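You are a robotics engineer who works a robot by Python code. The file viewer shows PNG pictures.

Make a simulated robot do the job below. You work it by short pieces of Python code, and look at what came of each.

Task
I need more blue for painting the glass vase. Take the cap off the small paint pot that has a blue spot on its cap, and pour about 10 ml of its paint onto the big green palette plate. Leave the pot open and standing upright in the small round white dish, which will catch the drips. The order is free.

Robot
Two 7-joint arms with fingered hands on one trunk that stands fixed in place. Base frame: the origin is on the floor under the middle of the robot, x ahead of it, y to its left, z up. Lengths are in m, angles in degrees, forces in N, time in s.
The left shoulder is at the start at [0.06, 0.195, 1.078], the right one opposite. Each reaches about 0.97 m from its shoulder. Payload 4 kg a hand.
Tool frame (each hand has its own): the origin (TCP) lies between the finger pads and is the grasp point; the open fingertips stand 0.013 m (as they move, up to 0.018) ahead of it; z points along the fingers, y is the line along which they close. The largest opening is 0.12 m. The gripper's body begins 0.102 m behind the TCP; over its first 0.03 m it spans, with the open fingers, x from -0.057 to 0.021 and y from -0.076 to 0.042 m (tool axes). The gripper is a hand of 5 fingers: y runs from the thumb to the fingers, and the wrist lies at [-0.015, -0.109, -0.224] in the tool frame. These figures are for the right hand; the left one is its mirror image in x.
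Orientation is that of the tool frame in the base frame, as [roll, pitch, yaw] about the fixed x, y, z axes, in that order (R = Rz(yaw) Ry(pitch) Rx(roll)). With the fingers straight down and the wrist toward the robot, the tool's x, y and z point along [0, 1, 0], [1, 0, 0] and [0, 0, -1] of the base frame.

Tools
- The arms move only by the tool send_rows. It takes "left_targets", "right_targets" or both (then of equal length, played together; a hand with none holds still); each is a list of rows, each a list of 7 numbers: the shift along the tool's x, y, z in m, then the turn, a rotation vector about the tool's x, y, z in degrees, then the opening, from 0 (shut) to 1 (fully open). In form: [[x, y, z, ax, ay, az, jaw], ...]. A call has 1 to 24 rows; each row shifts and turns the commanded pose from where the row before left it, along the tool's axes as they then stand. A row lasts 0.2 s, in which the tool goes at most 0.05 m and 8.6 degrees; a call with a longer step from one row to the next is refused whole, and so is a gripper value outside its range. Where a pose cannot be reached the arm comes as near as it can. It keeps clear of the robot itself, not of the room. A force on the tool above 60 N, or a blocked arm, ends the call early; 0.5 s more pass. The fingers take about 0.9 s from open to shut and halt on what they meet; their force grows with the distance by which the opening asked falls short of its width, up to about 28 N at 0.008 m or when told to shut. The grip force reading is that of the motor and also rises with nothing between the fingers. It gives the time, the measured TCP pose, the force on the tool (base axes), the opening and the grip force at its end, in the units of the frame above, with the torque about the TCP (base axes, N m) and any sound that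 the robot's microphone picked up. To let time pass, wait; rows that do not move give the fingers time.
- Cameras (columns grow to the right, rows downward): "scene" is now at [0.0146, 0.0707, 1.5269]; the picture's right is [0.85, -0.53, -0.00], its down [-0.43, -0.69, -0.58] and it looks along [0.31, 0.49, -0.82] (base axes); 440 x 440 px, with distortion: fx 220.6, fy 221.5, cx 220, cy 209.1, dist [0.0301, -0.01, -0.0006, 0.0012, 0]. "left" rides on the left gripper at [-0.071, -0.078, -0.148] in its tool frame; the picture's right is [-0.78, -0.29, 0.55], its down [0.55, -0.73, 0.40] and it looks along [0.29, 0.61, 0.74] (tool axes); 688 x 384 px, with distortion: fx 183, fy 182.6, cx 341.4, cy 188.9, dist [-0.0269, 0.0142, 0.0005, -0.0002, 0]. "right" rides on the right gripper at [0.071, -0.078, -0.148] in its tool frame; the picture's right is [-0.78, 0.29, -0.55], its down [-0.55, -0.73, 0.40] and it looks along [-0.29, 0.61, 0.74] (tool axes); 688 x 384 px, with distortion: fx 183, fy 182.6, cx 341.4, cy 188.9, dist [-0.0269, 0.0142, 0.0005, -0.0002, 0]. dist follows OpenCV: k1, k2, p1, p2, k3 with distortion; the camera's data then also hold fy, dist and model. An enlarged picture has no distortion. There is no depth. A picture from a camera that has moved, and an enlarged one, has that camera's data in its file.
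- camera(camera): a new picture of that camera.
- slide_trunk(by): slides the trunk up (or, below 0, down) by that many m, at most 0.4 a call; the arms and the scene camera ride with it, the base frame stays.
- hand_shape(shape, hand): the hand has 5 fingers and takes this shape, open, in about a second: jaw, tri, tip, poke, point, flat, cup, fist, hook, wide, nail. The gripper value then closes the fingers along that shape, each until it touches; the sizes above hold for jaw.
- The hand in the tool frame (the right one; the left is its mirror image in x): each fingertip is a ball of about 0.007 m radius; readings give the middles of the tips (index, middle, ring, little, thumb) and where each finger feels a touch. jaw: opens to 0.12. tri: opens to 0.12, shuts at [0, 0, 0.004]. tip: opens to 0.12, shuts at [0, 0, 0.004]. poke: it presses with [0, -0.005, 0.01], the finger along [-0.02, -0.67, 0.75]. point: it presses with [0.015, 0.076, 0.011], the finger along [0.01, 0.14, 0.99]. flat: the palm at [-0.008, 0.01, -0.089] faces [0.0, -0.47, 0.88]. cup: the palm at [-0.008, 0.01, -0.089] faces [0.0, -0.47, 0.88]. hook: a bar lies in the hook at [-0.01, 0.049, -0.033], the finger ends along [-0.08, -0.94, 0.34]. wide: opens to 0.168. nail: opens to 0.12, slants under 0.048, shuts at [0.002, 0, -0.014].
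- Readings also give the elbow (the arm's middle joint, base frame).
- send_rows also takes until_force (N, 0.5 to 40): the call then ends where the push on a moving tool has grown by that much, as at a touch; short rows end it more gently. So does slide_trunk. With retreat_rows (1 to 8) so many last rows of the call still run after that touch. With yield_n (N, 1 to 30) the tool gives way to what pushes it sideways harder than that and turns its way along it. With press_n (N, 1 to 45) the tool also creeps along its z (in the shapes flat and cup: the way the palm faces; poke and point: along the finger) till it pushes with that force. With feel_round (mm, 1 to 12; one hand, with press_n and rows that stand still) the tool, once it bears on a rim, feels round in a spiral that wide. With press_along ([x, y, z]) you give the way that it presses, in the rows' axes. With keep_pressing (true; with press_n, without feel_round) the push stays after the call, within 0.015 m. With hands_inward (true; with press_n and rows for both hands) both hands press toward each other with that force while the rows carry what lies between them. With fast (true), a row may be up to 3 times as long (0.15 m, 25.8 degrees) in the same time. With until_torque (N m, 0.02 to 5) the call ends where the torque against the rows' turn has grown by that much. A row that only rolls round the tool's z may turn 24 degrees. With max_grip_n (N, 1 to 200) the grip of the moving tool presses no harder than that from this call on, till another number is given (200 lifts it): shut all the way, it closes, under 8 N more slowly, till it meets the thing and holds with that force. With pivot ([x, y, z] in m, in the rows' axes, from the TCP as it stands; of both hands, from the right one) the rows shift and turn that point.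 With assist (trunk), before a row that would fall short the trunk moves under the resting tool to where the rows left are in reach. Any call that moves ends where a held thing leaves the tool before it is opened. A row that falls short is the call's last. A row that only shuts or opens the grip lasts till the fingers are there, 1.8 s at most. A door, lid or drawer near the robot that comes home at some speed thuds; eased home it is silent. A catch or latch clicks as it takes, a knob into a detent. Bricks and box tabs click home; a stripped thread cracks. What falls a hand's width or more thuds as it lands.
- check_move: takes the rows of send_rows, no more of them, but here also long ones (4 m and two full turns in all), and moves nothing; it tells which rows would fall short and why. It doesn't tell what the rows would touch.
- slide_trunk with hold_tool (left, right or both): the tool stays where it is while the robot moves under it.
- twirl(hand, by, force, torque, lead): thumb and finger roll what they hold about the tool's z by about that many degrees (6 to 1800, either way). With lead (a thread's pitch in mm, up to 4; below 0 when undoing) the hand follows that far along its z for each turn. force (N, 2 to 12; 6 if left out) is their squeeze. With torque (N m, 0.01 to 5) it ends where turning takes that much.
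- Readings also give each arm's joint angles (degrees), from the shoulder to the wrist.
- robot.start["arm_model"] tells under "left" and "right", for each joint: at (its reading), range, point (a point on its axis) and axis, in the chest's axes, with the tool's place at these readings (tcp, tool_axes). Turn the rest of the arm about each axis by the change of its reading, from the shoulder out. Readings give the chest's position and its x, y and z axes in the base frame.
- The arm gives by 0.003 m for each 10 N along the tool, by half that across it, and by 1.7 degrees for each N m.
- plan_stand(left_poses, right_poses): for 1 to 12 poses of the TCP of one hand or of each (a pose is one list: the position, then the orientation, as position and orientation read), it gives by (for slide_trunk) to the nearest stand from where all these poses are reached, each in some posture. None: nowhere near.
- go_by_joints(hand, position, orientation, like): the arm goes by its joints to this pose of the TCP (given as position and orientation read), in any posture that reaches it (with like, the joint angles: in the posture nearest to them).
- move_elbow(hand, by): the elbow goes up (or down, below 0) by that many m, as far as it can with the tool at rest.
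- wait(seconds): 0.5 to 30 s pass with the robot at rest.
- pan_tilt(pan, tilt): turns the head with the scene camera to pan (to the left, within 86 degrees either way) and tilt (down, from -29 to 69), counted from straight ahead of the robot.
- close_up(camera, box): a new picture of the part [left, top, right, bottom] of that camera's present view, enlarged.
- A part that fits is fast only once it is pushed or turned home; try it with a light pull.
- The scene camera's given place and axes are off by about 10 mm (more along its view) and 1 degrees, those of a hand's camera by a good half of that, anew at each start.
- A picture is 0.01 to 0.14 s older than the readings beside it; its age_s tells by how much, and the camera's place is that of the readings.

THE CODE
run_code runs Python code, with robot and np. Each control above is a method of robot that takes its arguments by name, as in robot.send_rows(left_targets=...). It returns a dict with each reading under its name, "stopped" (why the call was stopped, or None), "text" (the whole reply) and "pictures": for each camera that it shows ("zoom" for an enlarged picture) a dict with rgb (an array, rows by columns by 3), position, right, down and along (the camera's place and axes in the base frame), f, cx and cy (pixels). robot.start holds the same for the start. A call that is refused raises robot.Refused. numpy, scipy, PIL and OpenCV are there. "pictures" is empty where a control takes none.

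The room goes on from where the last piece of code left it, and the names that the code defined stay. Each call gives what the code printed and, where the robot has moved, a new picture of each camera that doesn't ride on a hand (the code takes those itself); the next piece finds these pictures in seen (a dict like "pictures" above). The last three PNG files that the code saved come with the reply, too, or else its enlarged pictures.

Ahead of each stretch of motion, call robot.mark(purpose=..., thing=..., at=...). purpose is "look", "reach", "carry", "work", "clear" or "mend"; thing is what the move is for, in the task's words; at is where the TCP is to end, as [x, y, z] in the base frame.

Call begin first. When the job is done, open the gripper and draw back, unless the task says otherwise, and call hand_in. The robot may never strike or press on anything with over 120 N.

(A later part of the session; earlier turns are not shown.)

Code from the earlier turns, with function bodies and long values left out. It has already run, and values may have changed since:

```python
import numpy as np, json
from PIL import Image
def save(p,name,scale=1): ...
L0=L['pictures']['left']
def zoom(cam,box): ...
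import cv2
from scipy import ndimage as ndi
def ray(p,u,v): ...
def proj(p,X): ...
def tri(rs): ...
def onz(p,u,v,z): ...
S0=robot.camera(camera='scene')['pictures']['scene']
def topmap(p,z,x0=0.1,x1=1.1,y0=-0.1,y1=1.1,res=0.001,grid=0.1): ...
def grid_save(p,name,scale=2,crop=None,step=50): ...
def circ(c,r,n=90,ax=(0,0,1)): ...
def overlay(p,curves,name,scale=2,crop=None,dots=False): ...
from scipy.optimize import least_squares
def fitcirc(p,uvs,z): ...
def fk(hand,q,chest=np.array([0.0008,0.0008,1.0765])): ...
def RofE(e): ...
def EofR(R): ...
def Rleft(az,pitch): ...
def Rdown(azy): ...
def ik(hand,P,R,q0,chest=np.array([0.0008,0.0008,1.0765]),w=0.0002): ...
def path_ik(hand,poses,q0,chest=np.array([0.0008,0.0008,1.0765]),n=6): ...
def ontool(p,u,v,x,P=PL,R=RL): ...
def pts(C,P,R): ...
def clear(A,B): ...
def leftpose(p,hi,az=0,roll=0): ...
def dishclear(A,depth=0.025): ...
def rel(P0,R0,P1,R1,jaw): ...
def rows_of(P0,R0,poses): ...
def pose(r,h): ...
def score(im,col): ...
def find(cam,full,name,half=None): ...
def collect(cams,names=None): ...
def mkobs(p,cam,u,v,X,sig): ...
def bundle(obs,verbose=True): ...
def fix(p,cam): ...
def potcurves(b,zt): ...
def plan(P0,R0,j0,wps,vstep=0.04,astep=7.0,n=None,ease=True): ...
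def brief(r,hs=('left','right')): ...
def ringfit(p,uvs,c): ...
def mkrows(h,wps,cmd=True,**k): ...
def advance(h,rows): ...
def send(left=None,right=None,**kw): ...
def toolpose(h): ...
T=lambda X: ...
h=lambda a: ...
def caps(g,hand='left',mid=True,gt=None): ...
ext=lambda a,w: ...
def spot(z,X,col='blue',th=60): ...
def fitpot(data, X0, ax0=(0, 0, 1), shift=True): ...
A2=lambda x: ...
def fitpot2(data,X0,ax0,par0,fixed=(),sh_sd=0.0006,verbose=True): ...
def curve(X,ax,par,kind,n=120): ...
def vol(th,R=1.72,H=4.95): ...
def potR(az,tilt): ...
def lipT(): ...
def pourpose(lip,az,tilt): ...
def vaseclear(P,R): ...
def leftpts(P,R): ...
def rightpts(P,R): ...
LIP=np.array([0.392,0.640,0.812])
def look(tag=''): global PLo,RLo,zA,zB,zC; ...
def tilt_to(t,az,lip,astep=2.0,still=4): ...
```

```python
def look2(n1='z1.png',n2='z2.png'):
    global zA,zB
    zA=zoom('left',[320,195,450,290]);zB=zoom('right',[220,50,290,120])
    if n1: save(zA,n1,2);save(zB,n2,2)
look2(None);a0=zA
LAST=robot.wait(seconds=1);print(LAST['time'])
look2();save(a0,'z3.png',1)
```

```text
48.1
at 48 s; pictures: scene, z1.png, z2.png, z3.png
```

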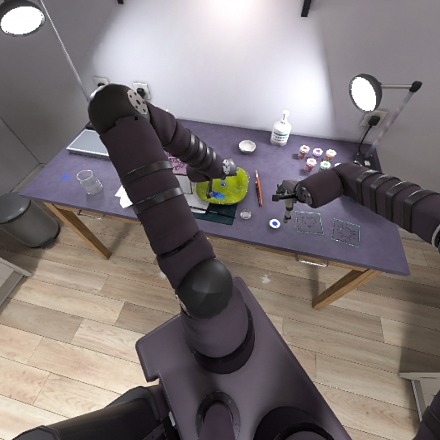

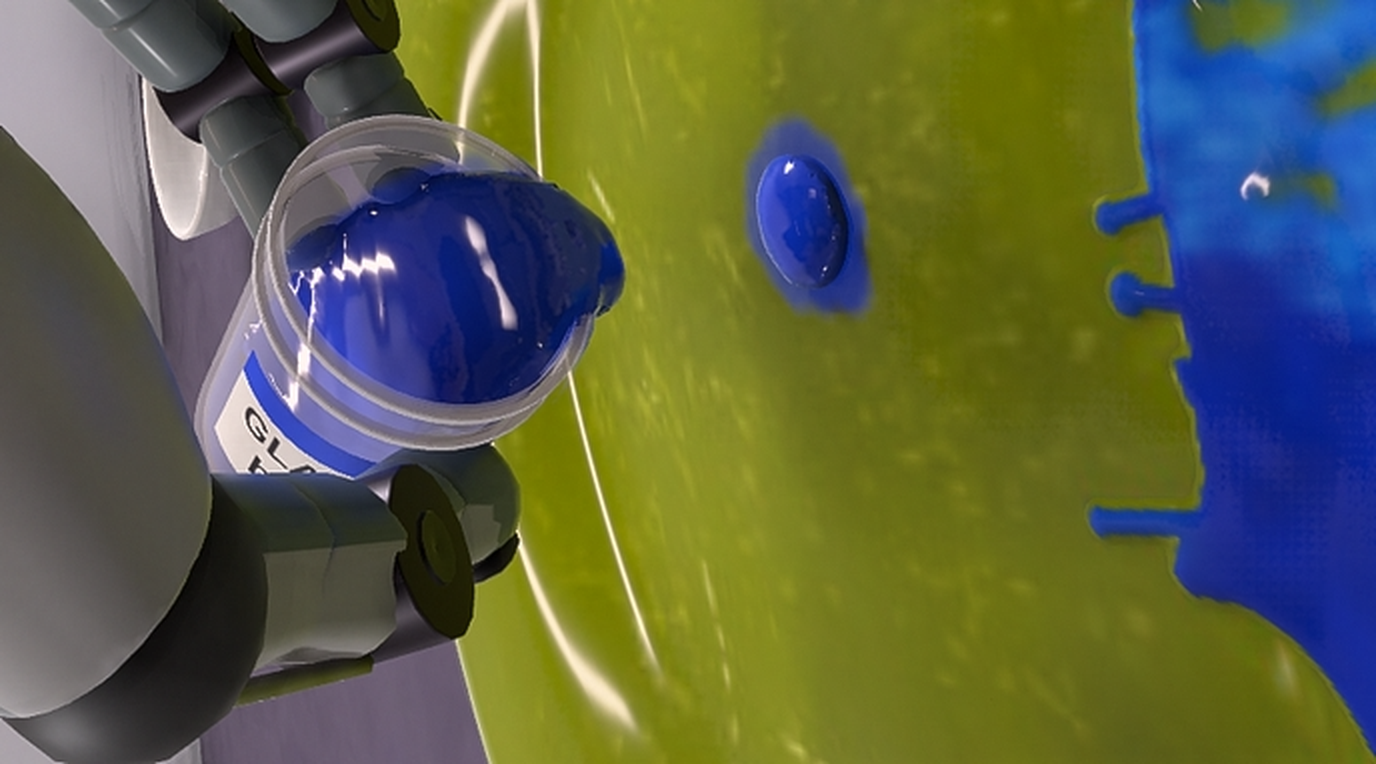

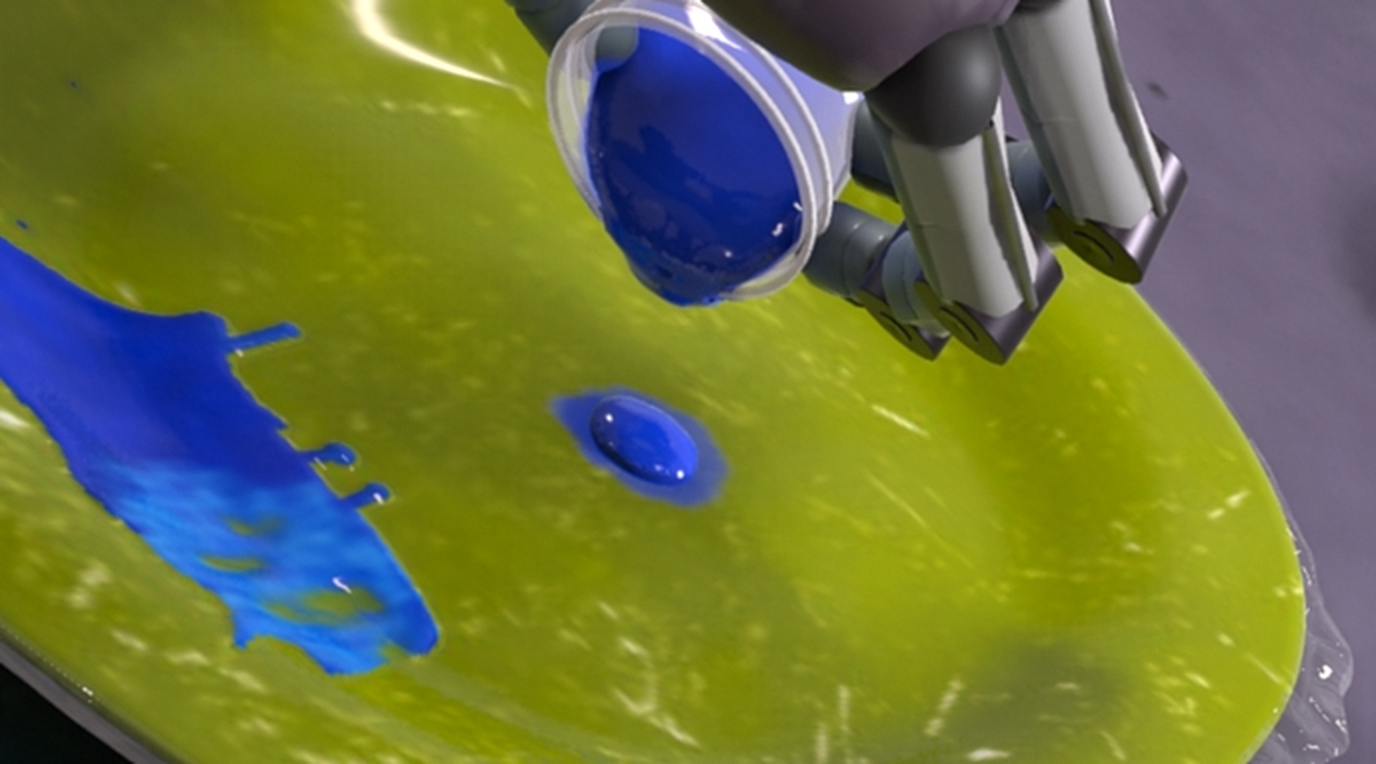

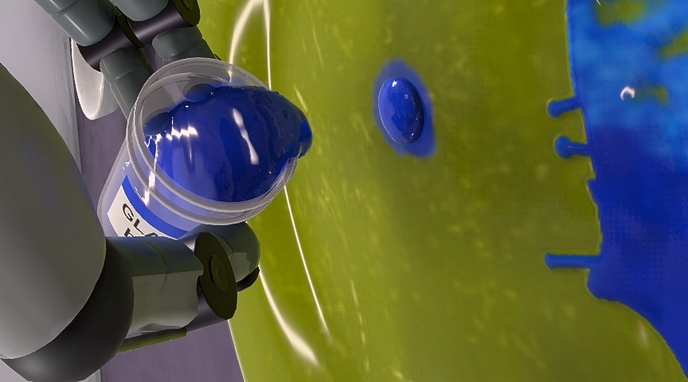

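```python
drop0=(zA,zB)
r=tilt_to(101,-111,LIP-[0,0,0.008],astep=1.2,still=6)
look2()
```

```text
t 51.0 stopped None
left [0.3982, 0.6489, 0.8283] [176.3, -47.5, 73.6] F [-0.3, 0.1, -0.1] T [-0.01, 0.03, 0.01] gap 0.0216 grip 28.0 q [-79.1, -28.4, -127.3, 128.2, -16.3, -30.5, -92.4]
{'left_mean force': [0.11, -0.02, -0.25], 'left_fingertips': [[-0.0096, 0.0184, 0.0046], [0.0081, 0.0187, 0.0042], [0.0235, -0.0064, -0.0783], [0.0382, -0.0069, -0.0834], [0.0, -0.0256, 0.0039]], 'left_touch': [[-0.0086, 0.014, 0.0027], [0.0079, 0.0154, 0.0053], None, None, [-0.0001, -0.0204, 0.0031]], 'right_mean force': [-0.15, -0.16, -0.25], "left joints allow a turn about the tool's z of": [40.0, -120.0], 'chest position': [0.002, 0.0026, 1.0785]}
left cmd [0.3987 0.6495 0.8262] err mm [-0.5 -0.6  2.1] deg [ 0.1 -0.3 -0.2]
at 51 s; pictures: scene, z1.png, z2.png
```

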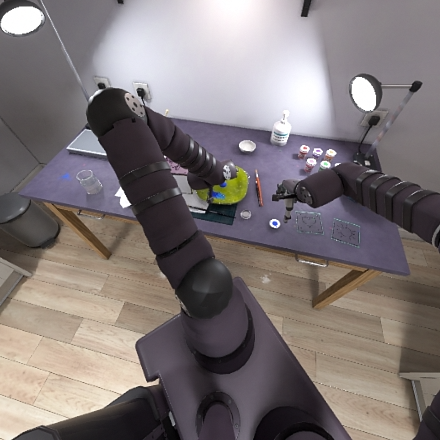

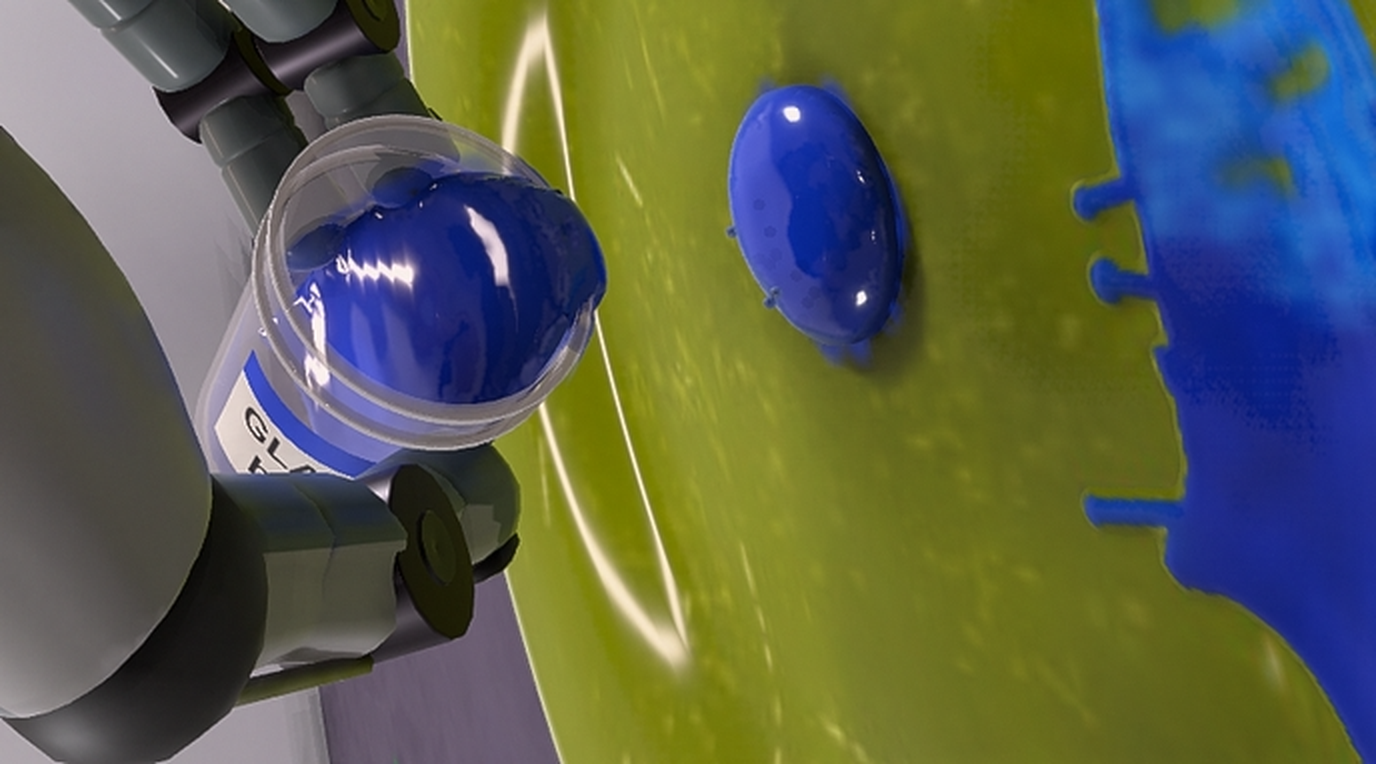

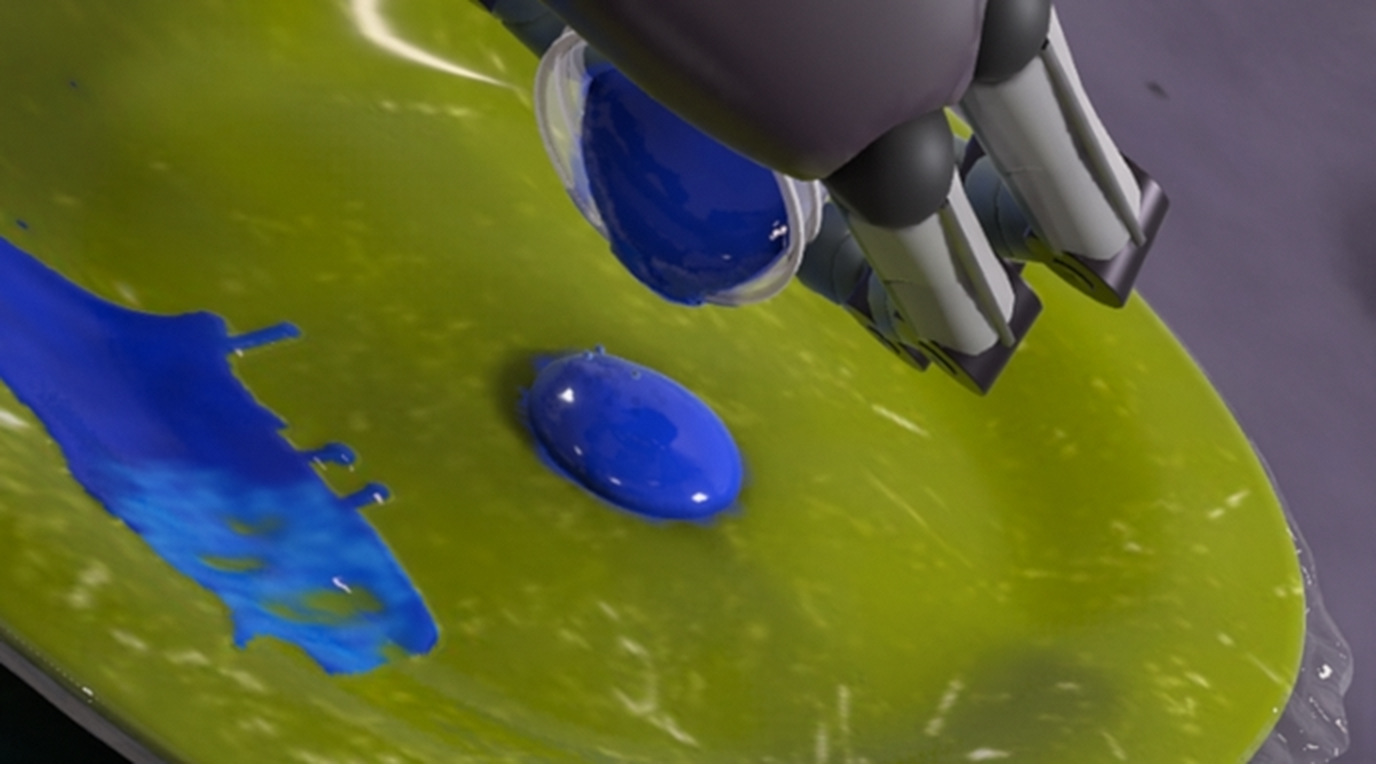

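```python
HC=np.array([0.390,0.636,0.768])
def heapmask(z,cam,c=None,op=9,th=25):
    p=fix(z,cam);im=np.array(z['rgb']).astype(float);s=ndi.gaussian_filter(im[...,2]-im[...,1],0.7)
    m=ndi.binary_fill_holes(s>th);k=cv2.getStructuringElement(cv2.MORPH_ELLIPSE,(op,op))
    m=cv2.morphologyEx(m.astype(np.uint8),cv2.MORPH_CLOSE,k);m=ndi.binary_fill_holes(m)
    m=cv2.morphologyEx(m.astype(np.uint8),cv2.MORPH_OPEN,cv2.getStructuringElement(cv2.MORPH_ELLIPSE,(op*3,op*3)))
    lab,_=ndi.label(m);u,v=proj(p,HC if c is None else c)[0];return p,lab==lab[int(v),int(u)]
ANG=np.linspace(0,2*np.pi,48,endpoint=False);DIRS=np.c_[np.cos(ANG),np.sin(ANG)]
def dome(q,e,zp=0.765,under=0.25):
    cx,cy,a,b,ph,hh=q
    t=np.linspace(0,2*np.pi,72,endpoint=False);w=np.linspace(0,np.pi/2,20)
    rr=np.r_[1-0.5*under*hh/np.sqrt(a*b),np.cos(w)**(2/e)];zz=np.r_[0,under+(1-under)*np.sin(w)**(2/e)]*hh
    X=np.outer(rr,a*np.cos(t));Y=np.outer(rr,b*np.sin(t));Z=np.outer(zz,np.ones_like(t))
    P=np.c_[cx+(X*np.cos(ph)-Y*np.sin(ph)).ravel(),cy+(X*np.sin(ph)+Y*np.cos(ph)).ravel(),zp+Z.ravel()]
    return P,np.trapezoid(np.pi*a*b*rr**2,zz)*1e6
def fitheap(views,e=2.0,draw=None,zp=0.765):
    sup=[]
    for p,m in views:
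        v,u=np.nonzero(m&~ndi.binary_erosion(m));sup.append((np.c_[u,v]@DIRS.T).max(0)+0.3)
    def f(x):
        P,_=dome(x[:6],e,zp);res=[]
        for k,((p,m),s) in enumerate(zip(views,sup)):
            sc=p['f']/((HC-p['position'])@p['along'])
            res+=list((((proj(p,P)+x[6+2*k:8+2*k]*sc)@DIRS.T).max(0)-s)/sc/0.0004)
        return np.r_[res,x[6:]/0.003,(x[2]-x[3])/0.01]
    s=least_squares(f,np.r_[HC[:2],0.02,0.017,-0.3,0.008,np.zeros(2*len(views))],x_scale=np.r_[[0.001]*4,0.1,[0.001]*(1+2*len(views))],loss='soft_l1')
    P,V=dome(s.x[:6],e,zp)
    print('e',e,'V %.1f ml'%V,'c',s.x[:2],'a,b,h mm',(s.x[[2,3,5]]*1000).round(1),'ph',np.degrees(s.x[4]).round(),'rms',np.sqrt((s.fun**2).mean()).round(2),'sh',(s.x[6:]*1000).round(1))
    if draw:
        ims=[]
        for k,(p,m) in enumerate(views):
            sc=p['f']/((HC-p['position'])@p['along']);uv=proj(p,P)+s.x[6+2*k:8+2*k]*sc
            im=np.ascontiguousarray(cv2.resize(np.array(p['rgb']).astype(np.uint8),None,fx=2,fy=2,interpolation=cv2.INTER_CUBIC))
            cv2.polylines(im,[cv2.convexHull(((uv+0.5)*2).astype(np.int32))],True,(255,0,0),1);cv2.polylines(im,[((uv[:72]+0.5)*2).astype(np.int32)],True,(255,255,0),1)
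            c=(uv.mean(0)*2);ims.append(cv2.getRectSubPix(im,(640,640),(float(c[0]),float(c[1]))))
        Image.fromarray(np.hstack(ims)).save(draw)
    return s.x,V
views=[heapmask(zA,'left'),heapmask(zB,'right')]
for e in (1.7,2.4,2.0): x,V=fitheap(views,e,'z1.png')
heap1=(zA,zB)
for cam,z in (('left',zA),('right',zB)):
    d=z['position']-HC;print(cam,np.degrees(np.arctan2(d[2],np.hypot(*d[:2]))),np.degrees(np.arctan2(d[1],d[0])))
```

```text
e 1.7 V 5.3 ml c [0.3933 0.6444] a,b,h mm [17.3 17.9  7.9] ph -15.0 rms 0.91 sh [-3.6 -0.3  1.6  1.3]
e 2.4 V 4.4 ml c [0.3932 0.6447] a,b,h mm [17.2 17.9  5.7] ph -16.0 rms 0.88 sh [-3.9 -0.5  1.8  1.3]
e 2.0 V 4.8 ml c [0.3934 0.6442] a,b,h mm [17.3 17.9  6.7] ph -16.0 rms 0.89 sh [-3.7 -0.1  1.5  1. ]
left 33.01136156523801 -137.53755577261654
right 40.33834854549396 -97.33677380954612
at 51 s; pictures: z1.png
```

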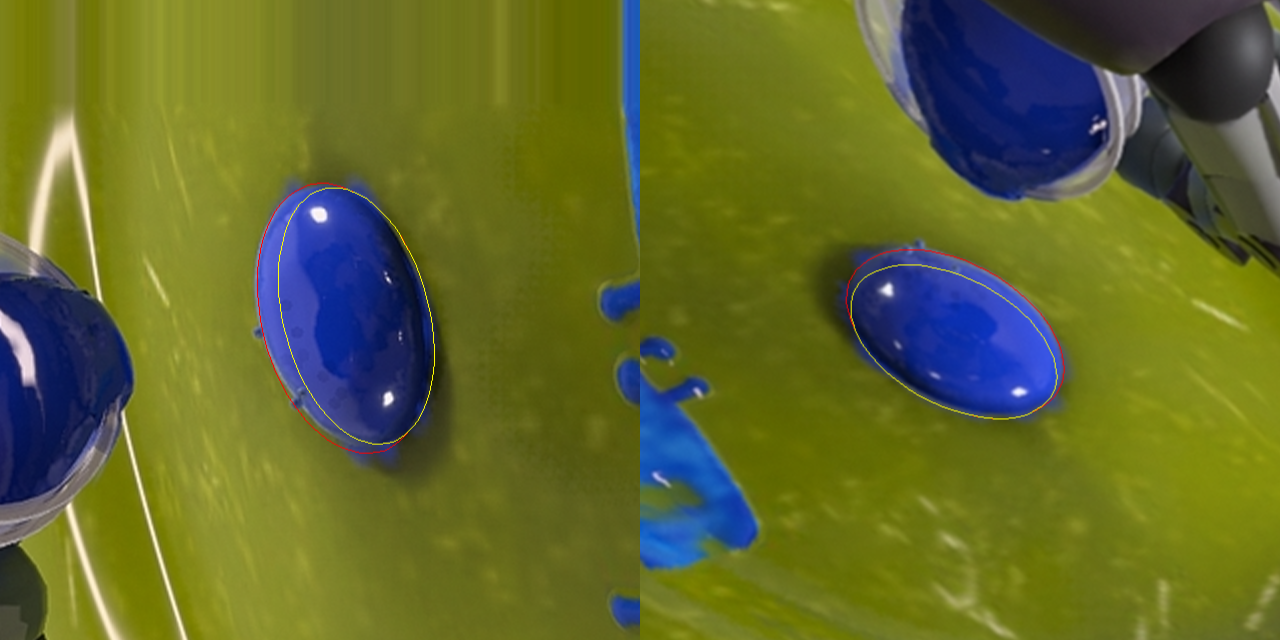

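```python
pa,pb=fix(zA,'left'),fix(zB,'right')
for a,c in (((1087,203),(377,493)),((1105,280),(342,455)),((1098,510),(288,331)),((770,298),(599,351))): print(tri([ray(pa,*h(a)),ray(pb,*h(c))]))
def look2(n1='z1.png',n2='z2.png'):
    global zA,zB
    zA=zoom('left',[320,175,470,285]);zB=zoom('right',[220,55,290,125])
    if n1: save(zA,n1,2);save(zB,n2,2)
look2(None);fitheap([heapmask(zA,'left'),heapmask(zB,'right')],2.0)
r=tilt_to(105,-111,LIP-[0,0,0.008],astep=1.2,still=8)
look2()
x,V=fitheap([heapmask(zA,'left'),heapmask(zB,'right')],2.0,'z3.png')
```

```text
(array([0.3577, 0.6121, 0.7678]), [np.float64(0.0015784878555279531), np.float64(0.0015784878555282782)])
(array([0.3526, 0.6176, 0.7681]), [np.float64(0.001568396046942017), np.float64(0.001568396046941968)])
(array([0.3438, 0.6403, 0.7684]), [np.float64(0.0014733851651949445), np.float64(0.0014733851651948424)])
(array([0.3869, 0.6489, 0.7787]), [np.float64(0.001350617523814191), np.float64(0.0013506175238140901)])
e 2.0 V 4.7 ml c [0.3945 0.6445] a,b,h mm [18.2 17.4  6.4] ph 35.0 rms 0.73 sh [-3.   0.3  0.1  0.8]
t 54.2 stopped None
left [0.3973, 0.6484, 0.8293] [175.9, -51.6, 73.9] F [-0.5, 0.8, -0.2] T [0.0, 0.0, -0.02] gap 0.0216 grip 28.0 q [-76.4, -30.9, -124.3, 129.6, -14.8, -34.8, -99.1]
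{'left_mean force': [0.15, -0.22, -0.17], 'left_fingertips': [[-0.0096, 0.0184, 0.0046], [0.0081, 0.0187, 0.0042], [0.0235, -0.0064, -0.0783], [0.0382, -0.0069, -0.0834], [0.0, -0.0256, 0.0039]], 'left_touch': [[-0.01, 0.0148, 0.0033], [0.0076, 0.0147, 0.0049], None, None, [-0.0003, -0.0217, 0.0033]], 'right_mean force': [0.12, -0.15, 0.0], "left joints allow a turn about the tool's z of": [40.0, -120.0], 'chest position': [0.0016, 0.0027, 1.0797]}
left cmd [0.3981 0.648  0.827 ] err mm [-0.8  0.4  2.3] deg [ 0.3 -0.2 -0.2]
code52:12: RuntimeWarning: invalid value encountered in sqrt
  rr=np.r_[1-0.5*under*hh/np.sqrt(a*b),np.cos(w)**(2/e)];zz=np.r_[0,under+(1-under)*np.sin(w)**(2/e)]*hh
e 2.0 V 9.2 ml c [0.3979 0.6479] a,b,h mm [21.3 19.6  9.5] ph 12.0 rms 0.88 sh [ 0.  -0.4 -4.9  1.4]
at 54 s; pictures: scene, z1.png, z2.png, z3.png
```

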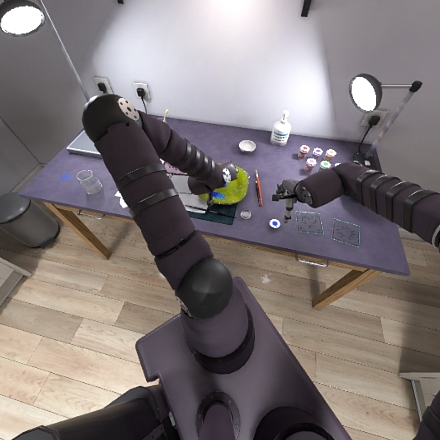

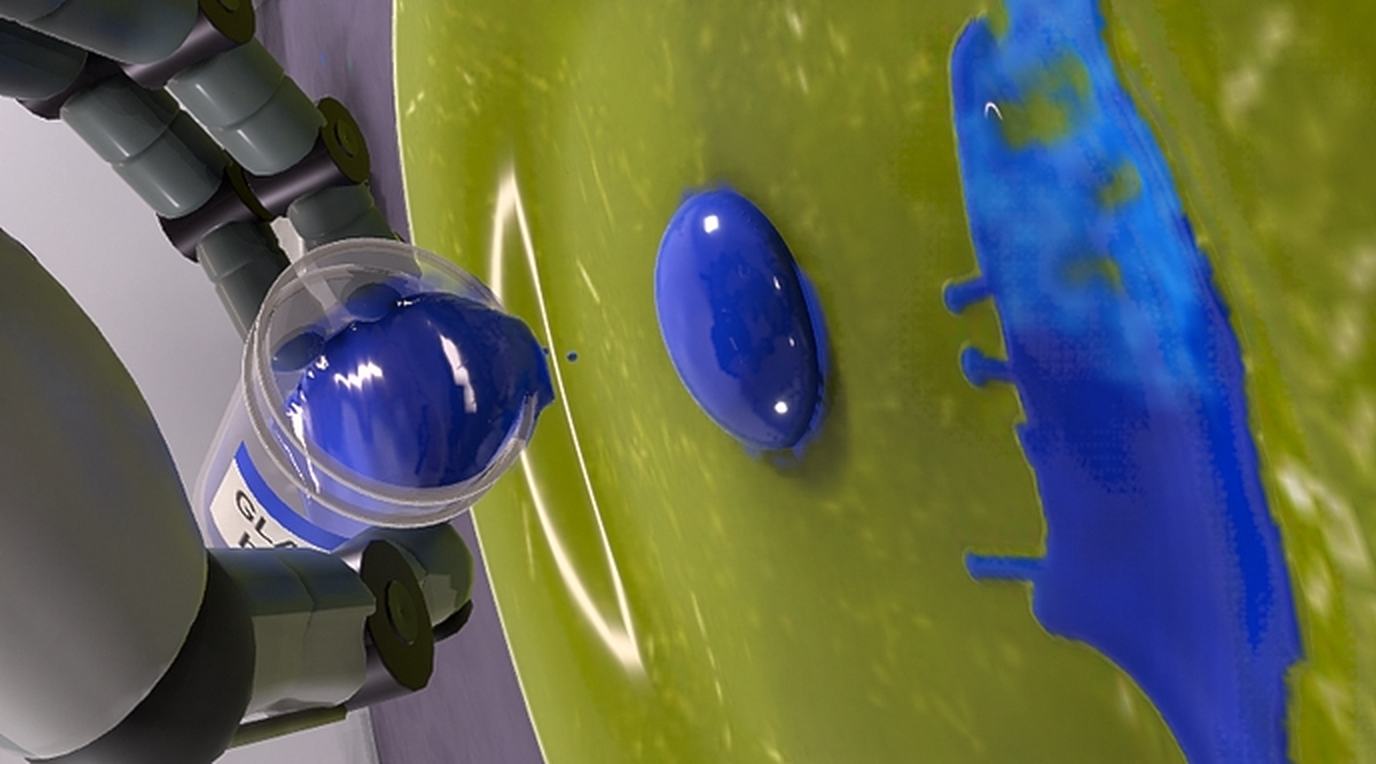

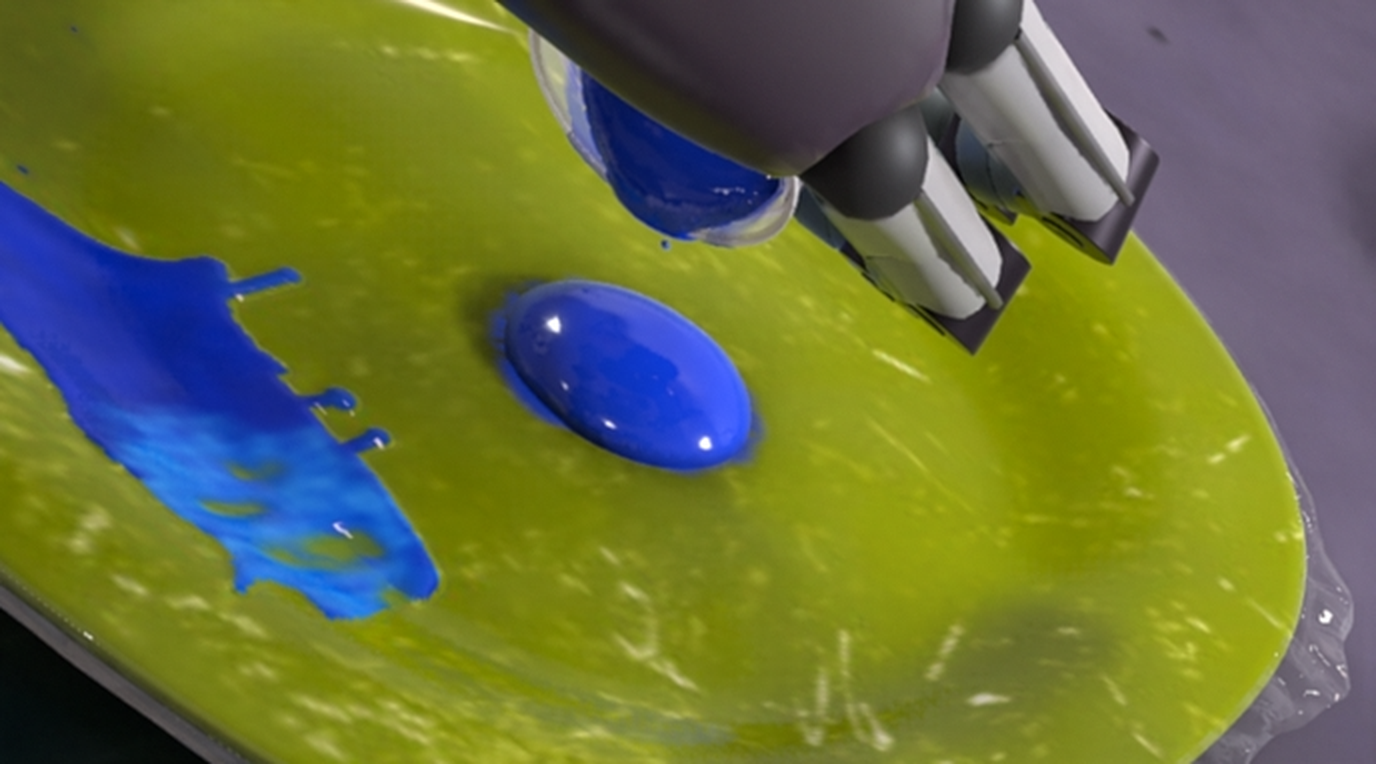

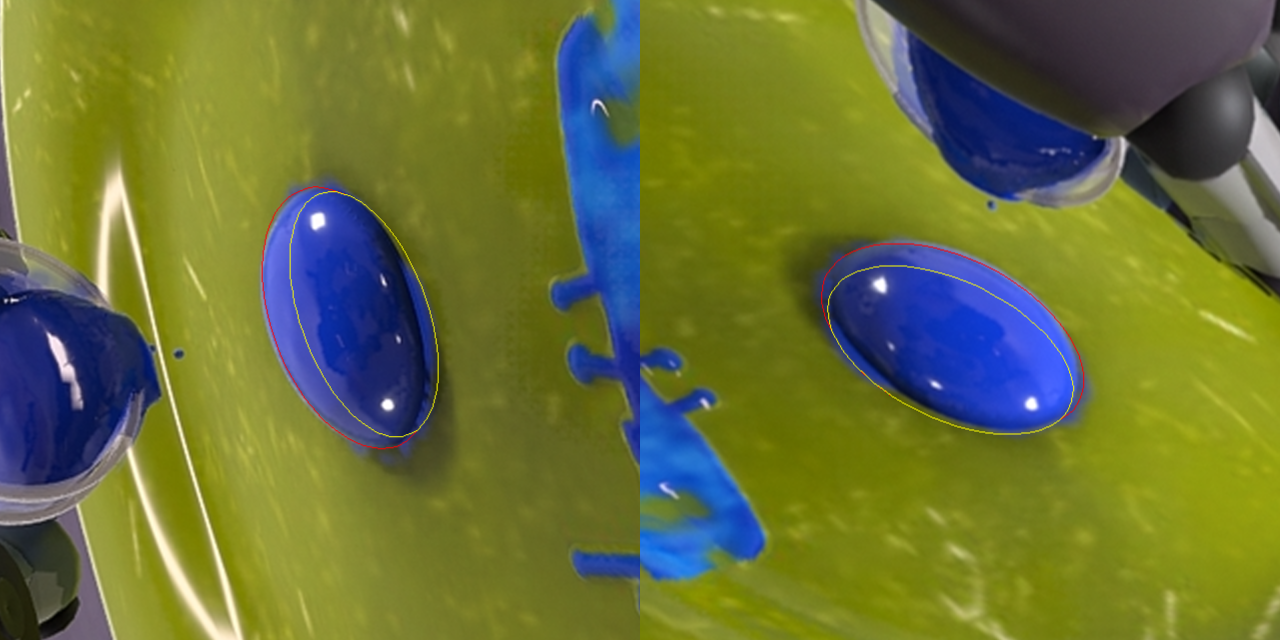

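```python
def zoom_at(cam,X,half):
    full=robot.camera(camera=cam)['pictures'][cam];u,v=proj(fix(full,cam),np.array(X))[0];H,W=full['rgb'].shape[:2]
    return zoom(cam,[int(max(0,u-half)),int(max(0,v-half)),int(min(W,u+half)),int(min(H,v+half))])
HC=np.array([0.394,0.645,0.771])
hA=zoom_at('left',HC,24);hB=zoom_at('right',HC,16)
save(hA,'z1.png',2);save(hB,'z2.png',2)
save(robot.camera(camera='left')['pictures']['left'],'z3.png',2)
```

```text
at 54 s; pictures: z1.png, z2.png, z3.png
```

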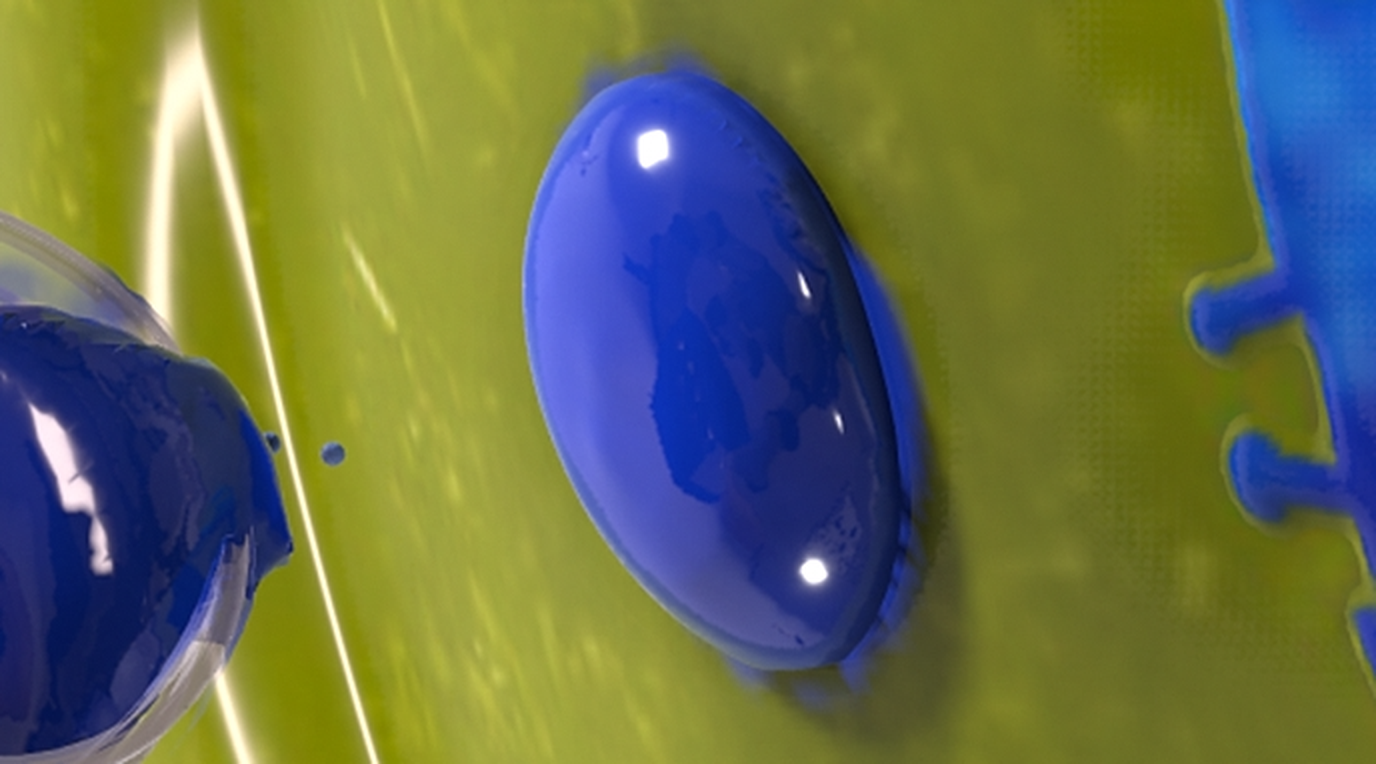

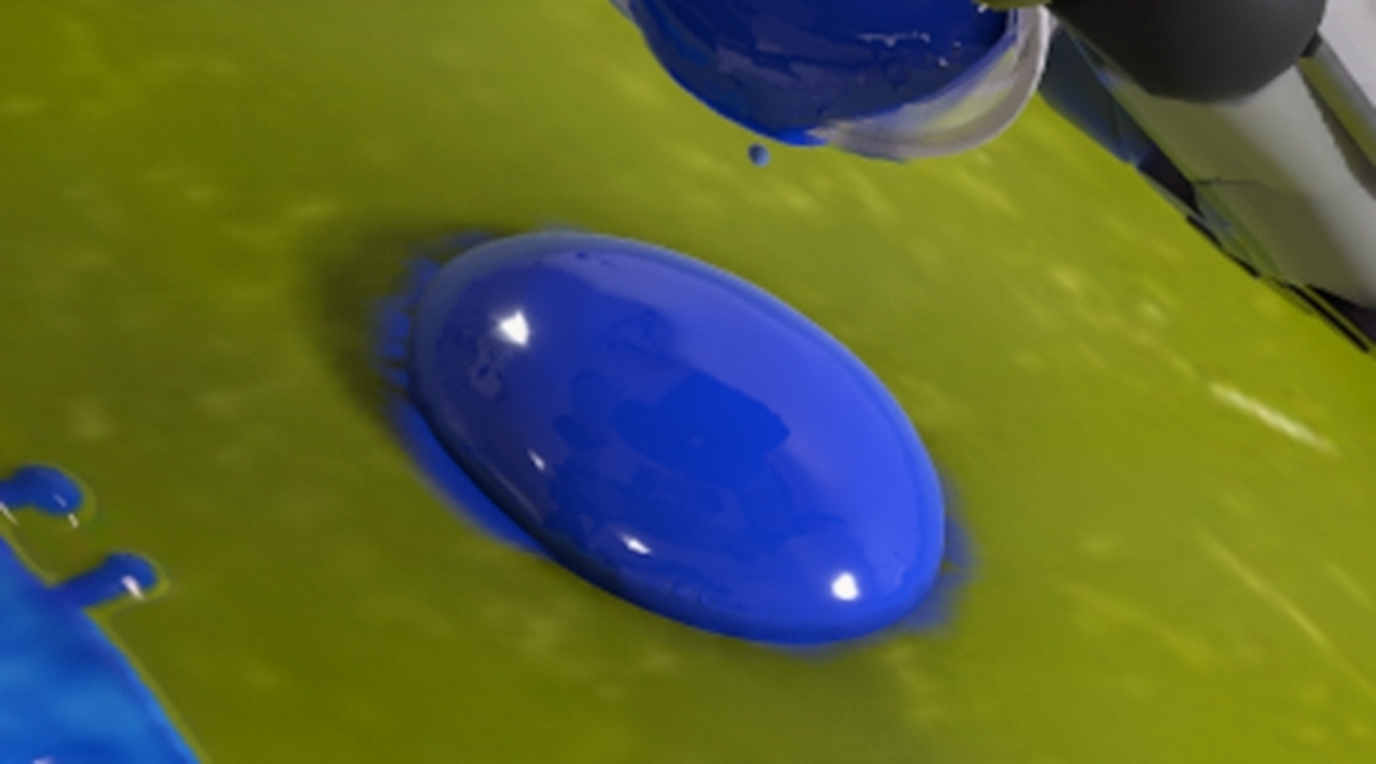

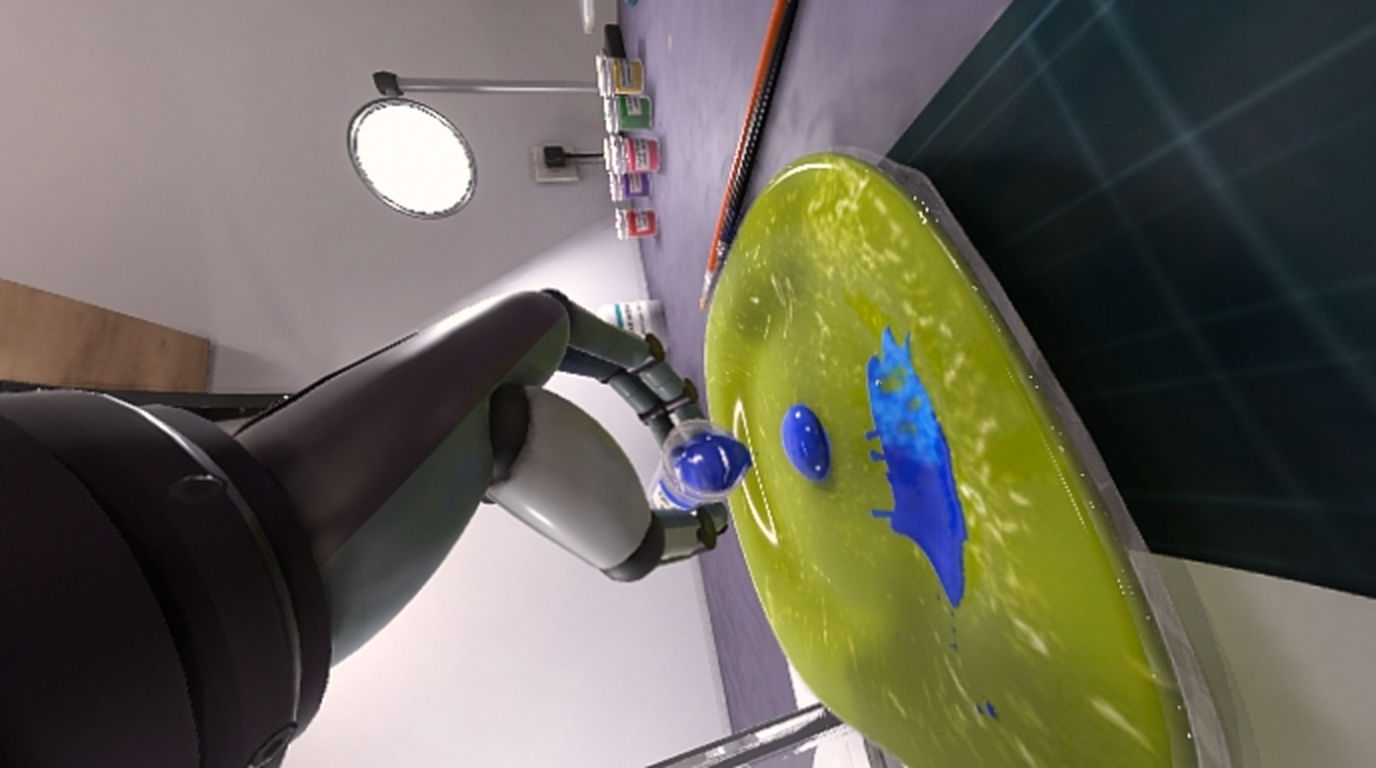

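```python
LAMP=tri([ray(fix(S0,'scene'),366,92),ray(fix(L0,'left'),573/2,110/2)])[0];print(LAMP)
qa,qb=fix(hA,'left'),fix(hB,'right')
for k,(a,c) in {'speck1':((835,530),(485,365)),'speck2':((800,638),(580,257)),'speck3':((585,160),(897,560)),'halo':((855,688),(423,266)),'halo2':((910,535),(385,342)),'drip1':((1215,318),(135,578)),'drip2':((1255,475),(48,492)),'air':((333,453),(759,155))}.items():
    X,e=tri([ray(qa,*h(a)),ray(qb,*h(c))]);print(k,X,np.round(e[0],4))
oA=A2([(670,71),(620,80),(580,110),(545,170),(527,240),(524,300),(536,390),(565,470),(610,550),(670,615),(730,657),(790,670),(840,660),(880,610),(900,540),(898,460),(883,370),(855,270),(820,185),(775,125),(725,85)])
oB=A2([(410,360),(418,310),(445,265),(490,240),(550,231),(620,237),(700,260),(780,298),(860,360),(915,425),(943,490),(944,550),(925,595),(880,632),(820,645),(750,639),(670,617),(590,580),(520,528),(460,465),(422,410)])
def surf(q):
    cx,cy,a,b,ph,hh,under,e,zp=q
    return dome([cx,cy,a,b,ph,hh],e,zp,under)
def implicit(q,X):
    cx,cy,a,b,ph,hh,under,e,zp=q;X=np.atleast_2d(X)
    x=(X[:,0]-cx)*np.cos(ph)+(X[:,1]-cy)*np.sin(ph);y=-(X[:,0]-cx)*np.sin(ph)+(X[:,1]-cy)*np.cos(ph)
    rho=np.hypot(x/a,y/b);z=np.clip((X[:,2]-zp-under*hh)/((1-under)*hh),0,None)
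    return (rho**e+z**e)**(1/e)-1
def hit(q,o,d):
    t0=(HC-o)@d;ts=t0+np.linspace(-0.04,0.03,400);g=implicit(q,o+np.outer(ts,d));i=np.argmax(g<0) if (g<0).any() else g.argmin()
    t=ts[i-1]+(ts[i]-ts[i-1])*g[i-1]/(g[i-1]-g[i]) if g[i]<0 else ts[i]
    X=o+t*d;n=np.array([implicit(q,X+v)[0]-implicit(q,X-v)[0] for v in np.eye(3)*2e-4]);return X,n/np.linalg.norm(n)
def fullfit(views,outl,hl1,hl2,specks=(),flat=(),under=0.25,e=None,useh=1.0,draw=None):
    nv=len(views)
    def f(x):
        q=np.r_[x[:6],under,e or x[6],x[7]];P,_=surf(q);res=[]
        l2=np.array([np.cos(x[8])*np.cos(x[9]),np.sin(x[8])*np.cos(x[9]),np.sin(x[9])]);ps=[]
        for k,p in enumerate(views):
            p=dict(p);p['position']=p['position']-p['right']*x[10+2*k]-p['down']*x[11+2*k];ps.append(p)
            sc=p['f']/((HC-p['position'])@p['along']);uv=proj(p,P);o=outl[k]
            t=np.roll(o,-1,0)-np.roll(o,1,0);n=np.c_[t[:,1],-t[:,0]];n/=np.linalg.norm(n,axis=1)[:,None];n*=np.sign(((o-o.mean(0))*n).sum(1))[:,None]
            res+=list(((uv@n.T).max(0)-(o*n).sum(1))/sc/0.00025)
            for hl,ld in ((hl1[k],(LAMP-HC)/np.linalg.norm(LAMP-HC)),(hl2[k],l2)):
                if hl is None: continue
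                o_,d=ray(p,*hl);X,n=hit(q,o_,d);hv=ld-d;hv/=np.linalg.norm(hv);res+=list(useh*(n-hv)/0.04)
        for a,c in specks:
            X,er=tri([ray(ps[0],*a),ray(ps[1],*c)]);res+=[implicit(q,X)[0]*0.012/0.001,er[0]/0.0004]
        for a,c in flat:
            X,er=tri([ray(ps[0],*a),ray(ps[1],*c)]);res+=[(X[2]-x[7])/0.0008,er[0]/0.0004]
        return np.r_[res,x[10:]/0.002,(x[2]-x[3])/0.003,(x[6]-2)/0.3,(x[7]-0.767)/0.003,(x[8]-2.3)/1,(x[9]-0.5)/1]
    x0=np.r_[HC[:2],0.0205,0.0195,0.1,0.009,2.0,0.767,2.3,0.5,np.zeros(2*nv)]
    s=least_squares(f,x0,x_scale=np.r_[[0.001]*4,0.2,0.001,0.2,0.001,0.1,0.1,[0.001]*(2*nv)],loss='soft_l1');x=s.x
    q=np.r_[x[:6],under,e or x[6],x[7]];P,V=surf(q)
    print('under',under,'V %.1f'%V,'c',x[:2],'abh',(x[[2,3,5]]*1000).round(1),'e %.2f zp %.4f'%(q[7],x[7]),'cost %.1f'%s.cost,'l2',np.degrees(x[8:10]).round(),'sh',(x[10:]*1000).round(1))
    if draw:
        ims=[]
        for k,p in enumerate(views):
            p=dict(p);p['position']=p['position']-p['right']*x[10+2*k]-p['down']*x[11+2*k];uv=proj(p,P)
            im=np.ascontiguousarray(cv2.resize(np.array(p['rgb']).astype(np.uint8),None,fx=2,fy=2,interpolation=cv2.INTER_CUBIC))
            cv2.polylines(im,[cv2.convexHull(((uv+0.5)*2).astype(np.int32))],True,(255,0,0),1);cv2.polylines(im,[((uv[:72]+0.5)*2).astype(np.int32)],True,(255,255,0),1)
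            c=(uv.mean(0)*2);ims.append(cv2.getRectSubPix(im,(700,700),(float(c[0]),float(c[1]))))
        Image.fromarray(np.hstack(ims)).save(draw)
    return q
sp3=[(h((835,530)),h((485,365))),(h((800,638)),h((580,257))),(h((585,160)),h((897,560)))];fl2=[(h((855,688)),h((423,266))),(h((910,535)),h((385,342)))]
for un in (0.0,0.15,0.3,0.45):
    q=fullfit([qa,qb],[oA,oB],[h((653,148)),h((845,587))],[h((814,571)),h((514,328))],sp3,fl2,under=un,draw='z1.png' if un==0.3 else None)
q=fullfit([qa,qb],[oA,oB],[None]*2,[None]*2,sp3,fl2,under=0.3)
```

```text
[0.9515 0.5023 1.089 ]
speck1 [0.3792 0.6435 0.7698] 0.0011
speck2 [0.3861 0.662  0.7658] 0.0005
speck3 [0.4091 0.6368 0.7709] 0.0012
halo [0.3747 0.6522 0.7696] 0.0011
halo2 [0.3723 0.6383 0.7714] 0.0002
drip1 [0.3578 0.6102 0.7691] 0.0011
drip2 [0.3521 0.615  0.77  ] 0.0012
air [0.3942 0.6441 0.7959] 0.0008
under 0.0 V 7.3 c [0.3953 0.6452] abh [19.7 19.5  9.4] e 1.88 zp 0.7677 cost 21.1 l2 [123.  34.] sh [-0.9  0.  -1.7  0.8]
under 0.15 V 8.6 c [0.3968 0.6467] abh [19.9 19.1 10.8] e 1.79 zp 0.7664 cost 25.6 l2 [125.  35.] sh [-0.2 -0.1 -3.3  1.1]
under 0.3 V 9.3 c [0.3968 0.6465] abh [19.8 18.7 11. ] e 1.88 zp 0.7657 cost 42.2 l2 [121.  38.] sh [ 0.1 -0.  -3.4  1.4]
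under 0.45 V 9.1 c [0.3962 0.6457] abh [19.6 18.4 10.3] e 2.12 zp 0.7655 cost 65.4 l2 [111.  41.] sh [ 0.1  0.1 -2.8  1.6]
under 0.3 V 7.0 c [0.3949 0.6443] abh [19.6 19.3  7.6] e 2.16 zp 0.7673 cost 32.8 l2 [132.  29.] sh [-0.8  0.3 -1.3  1.1]
at 54 s; pictures: z1.png
```

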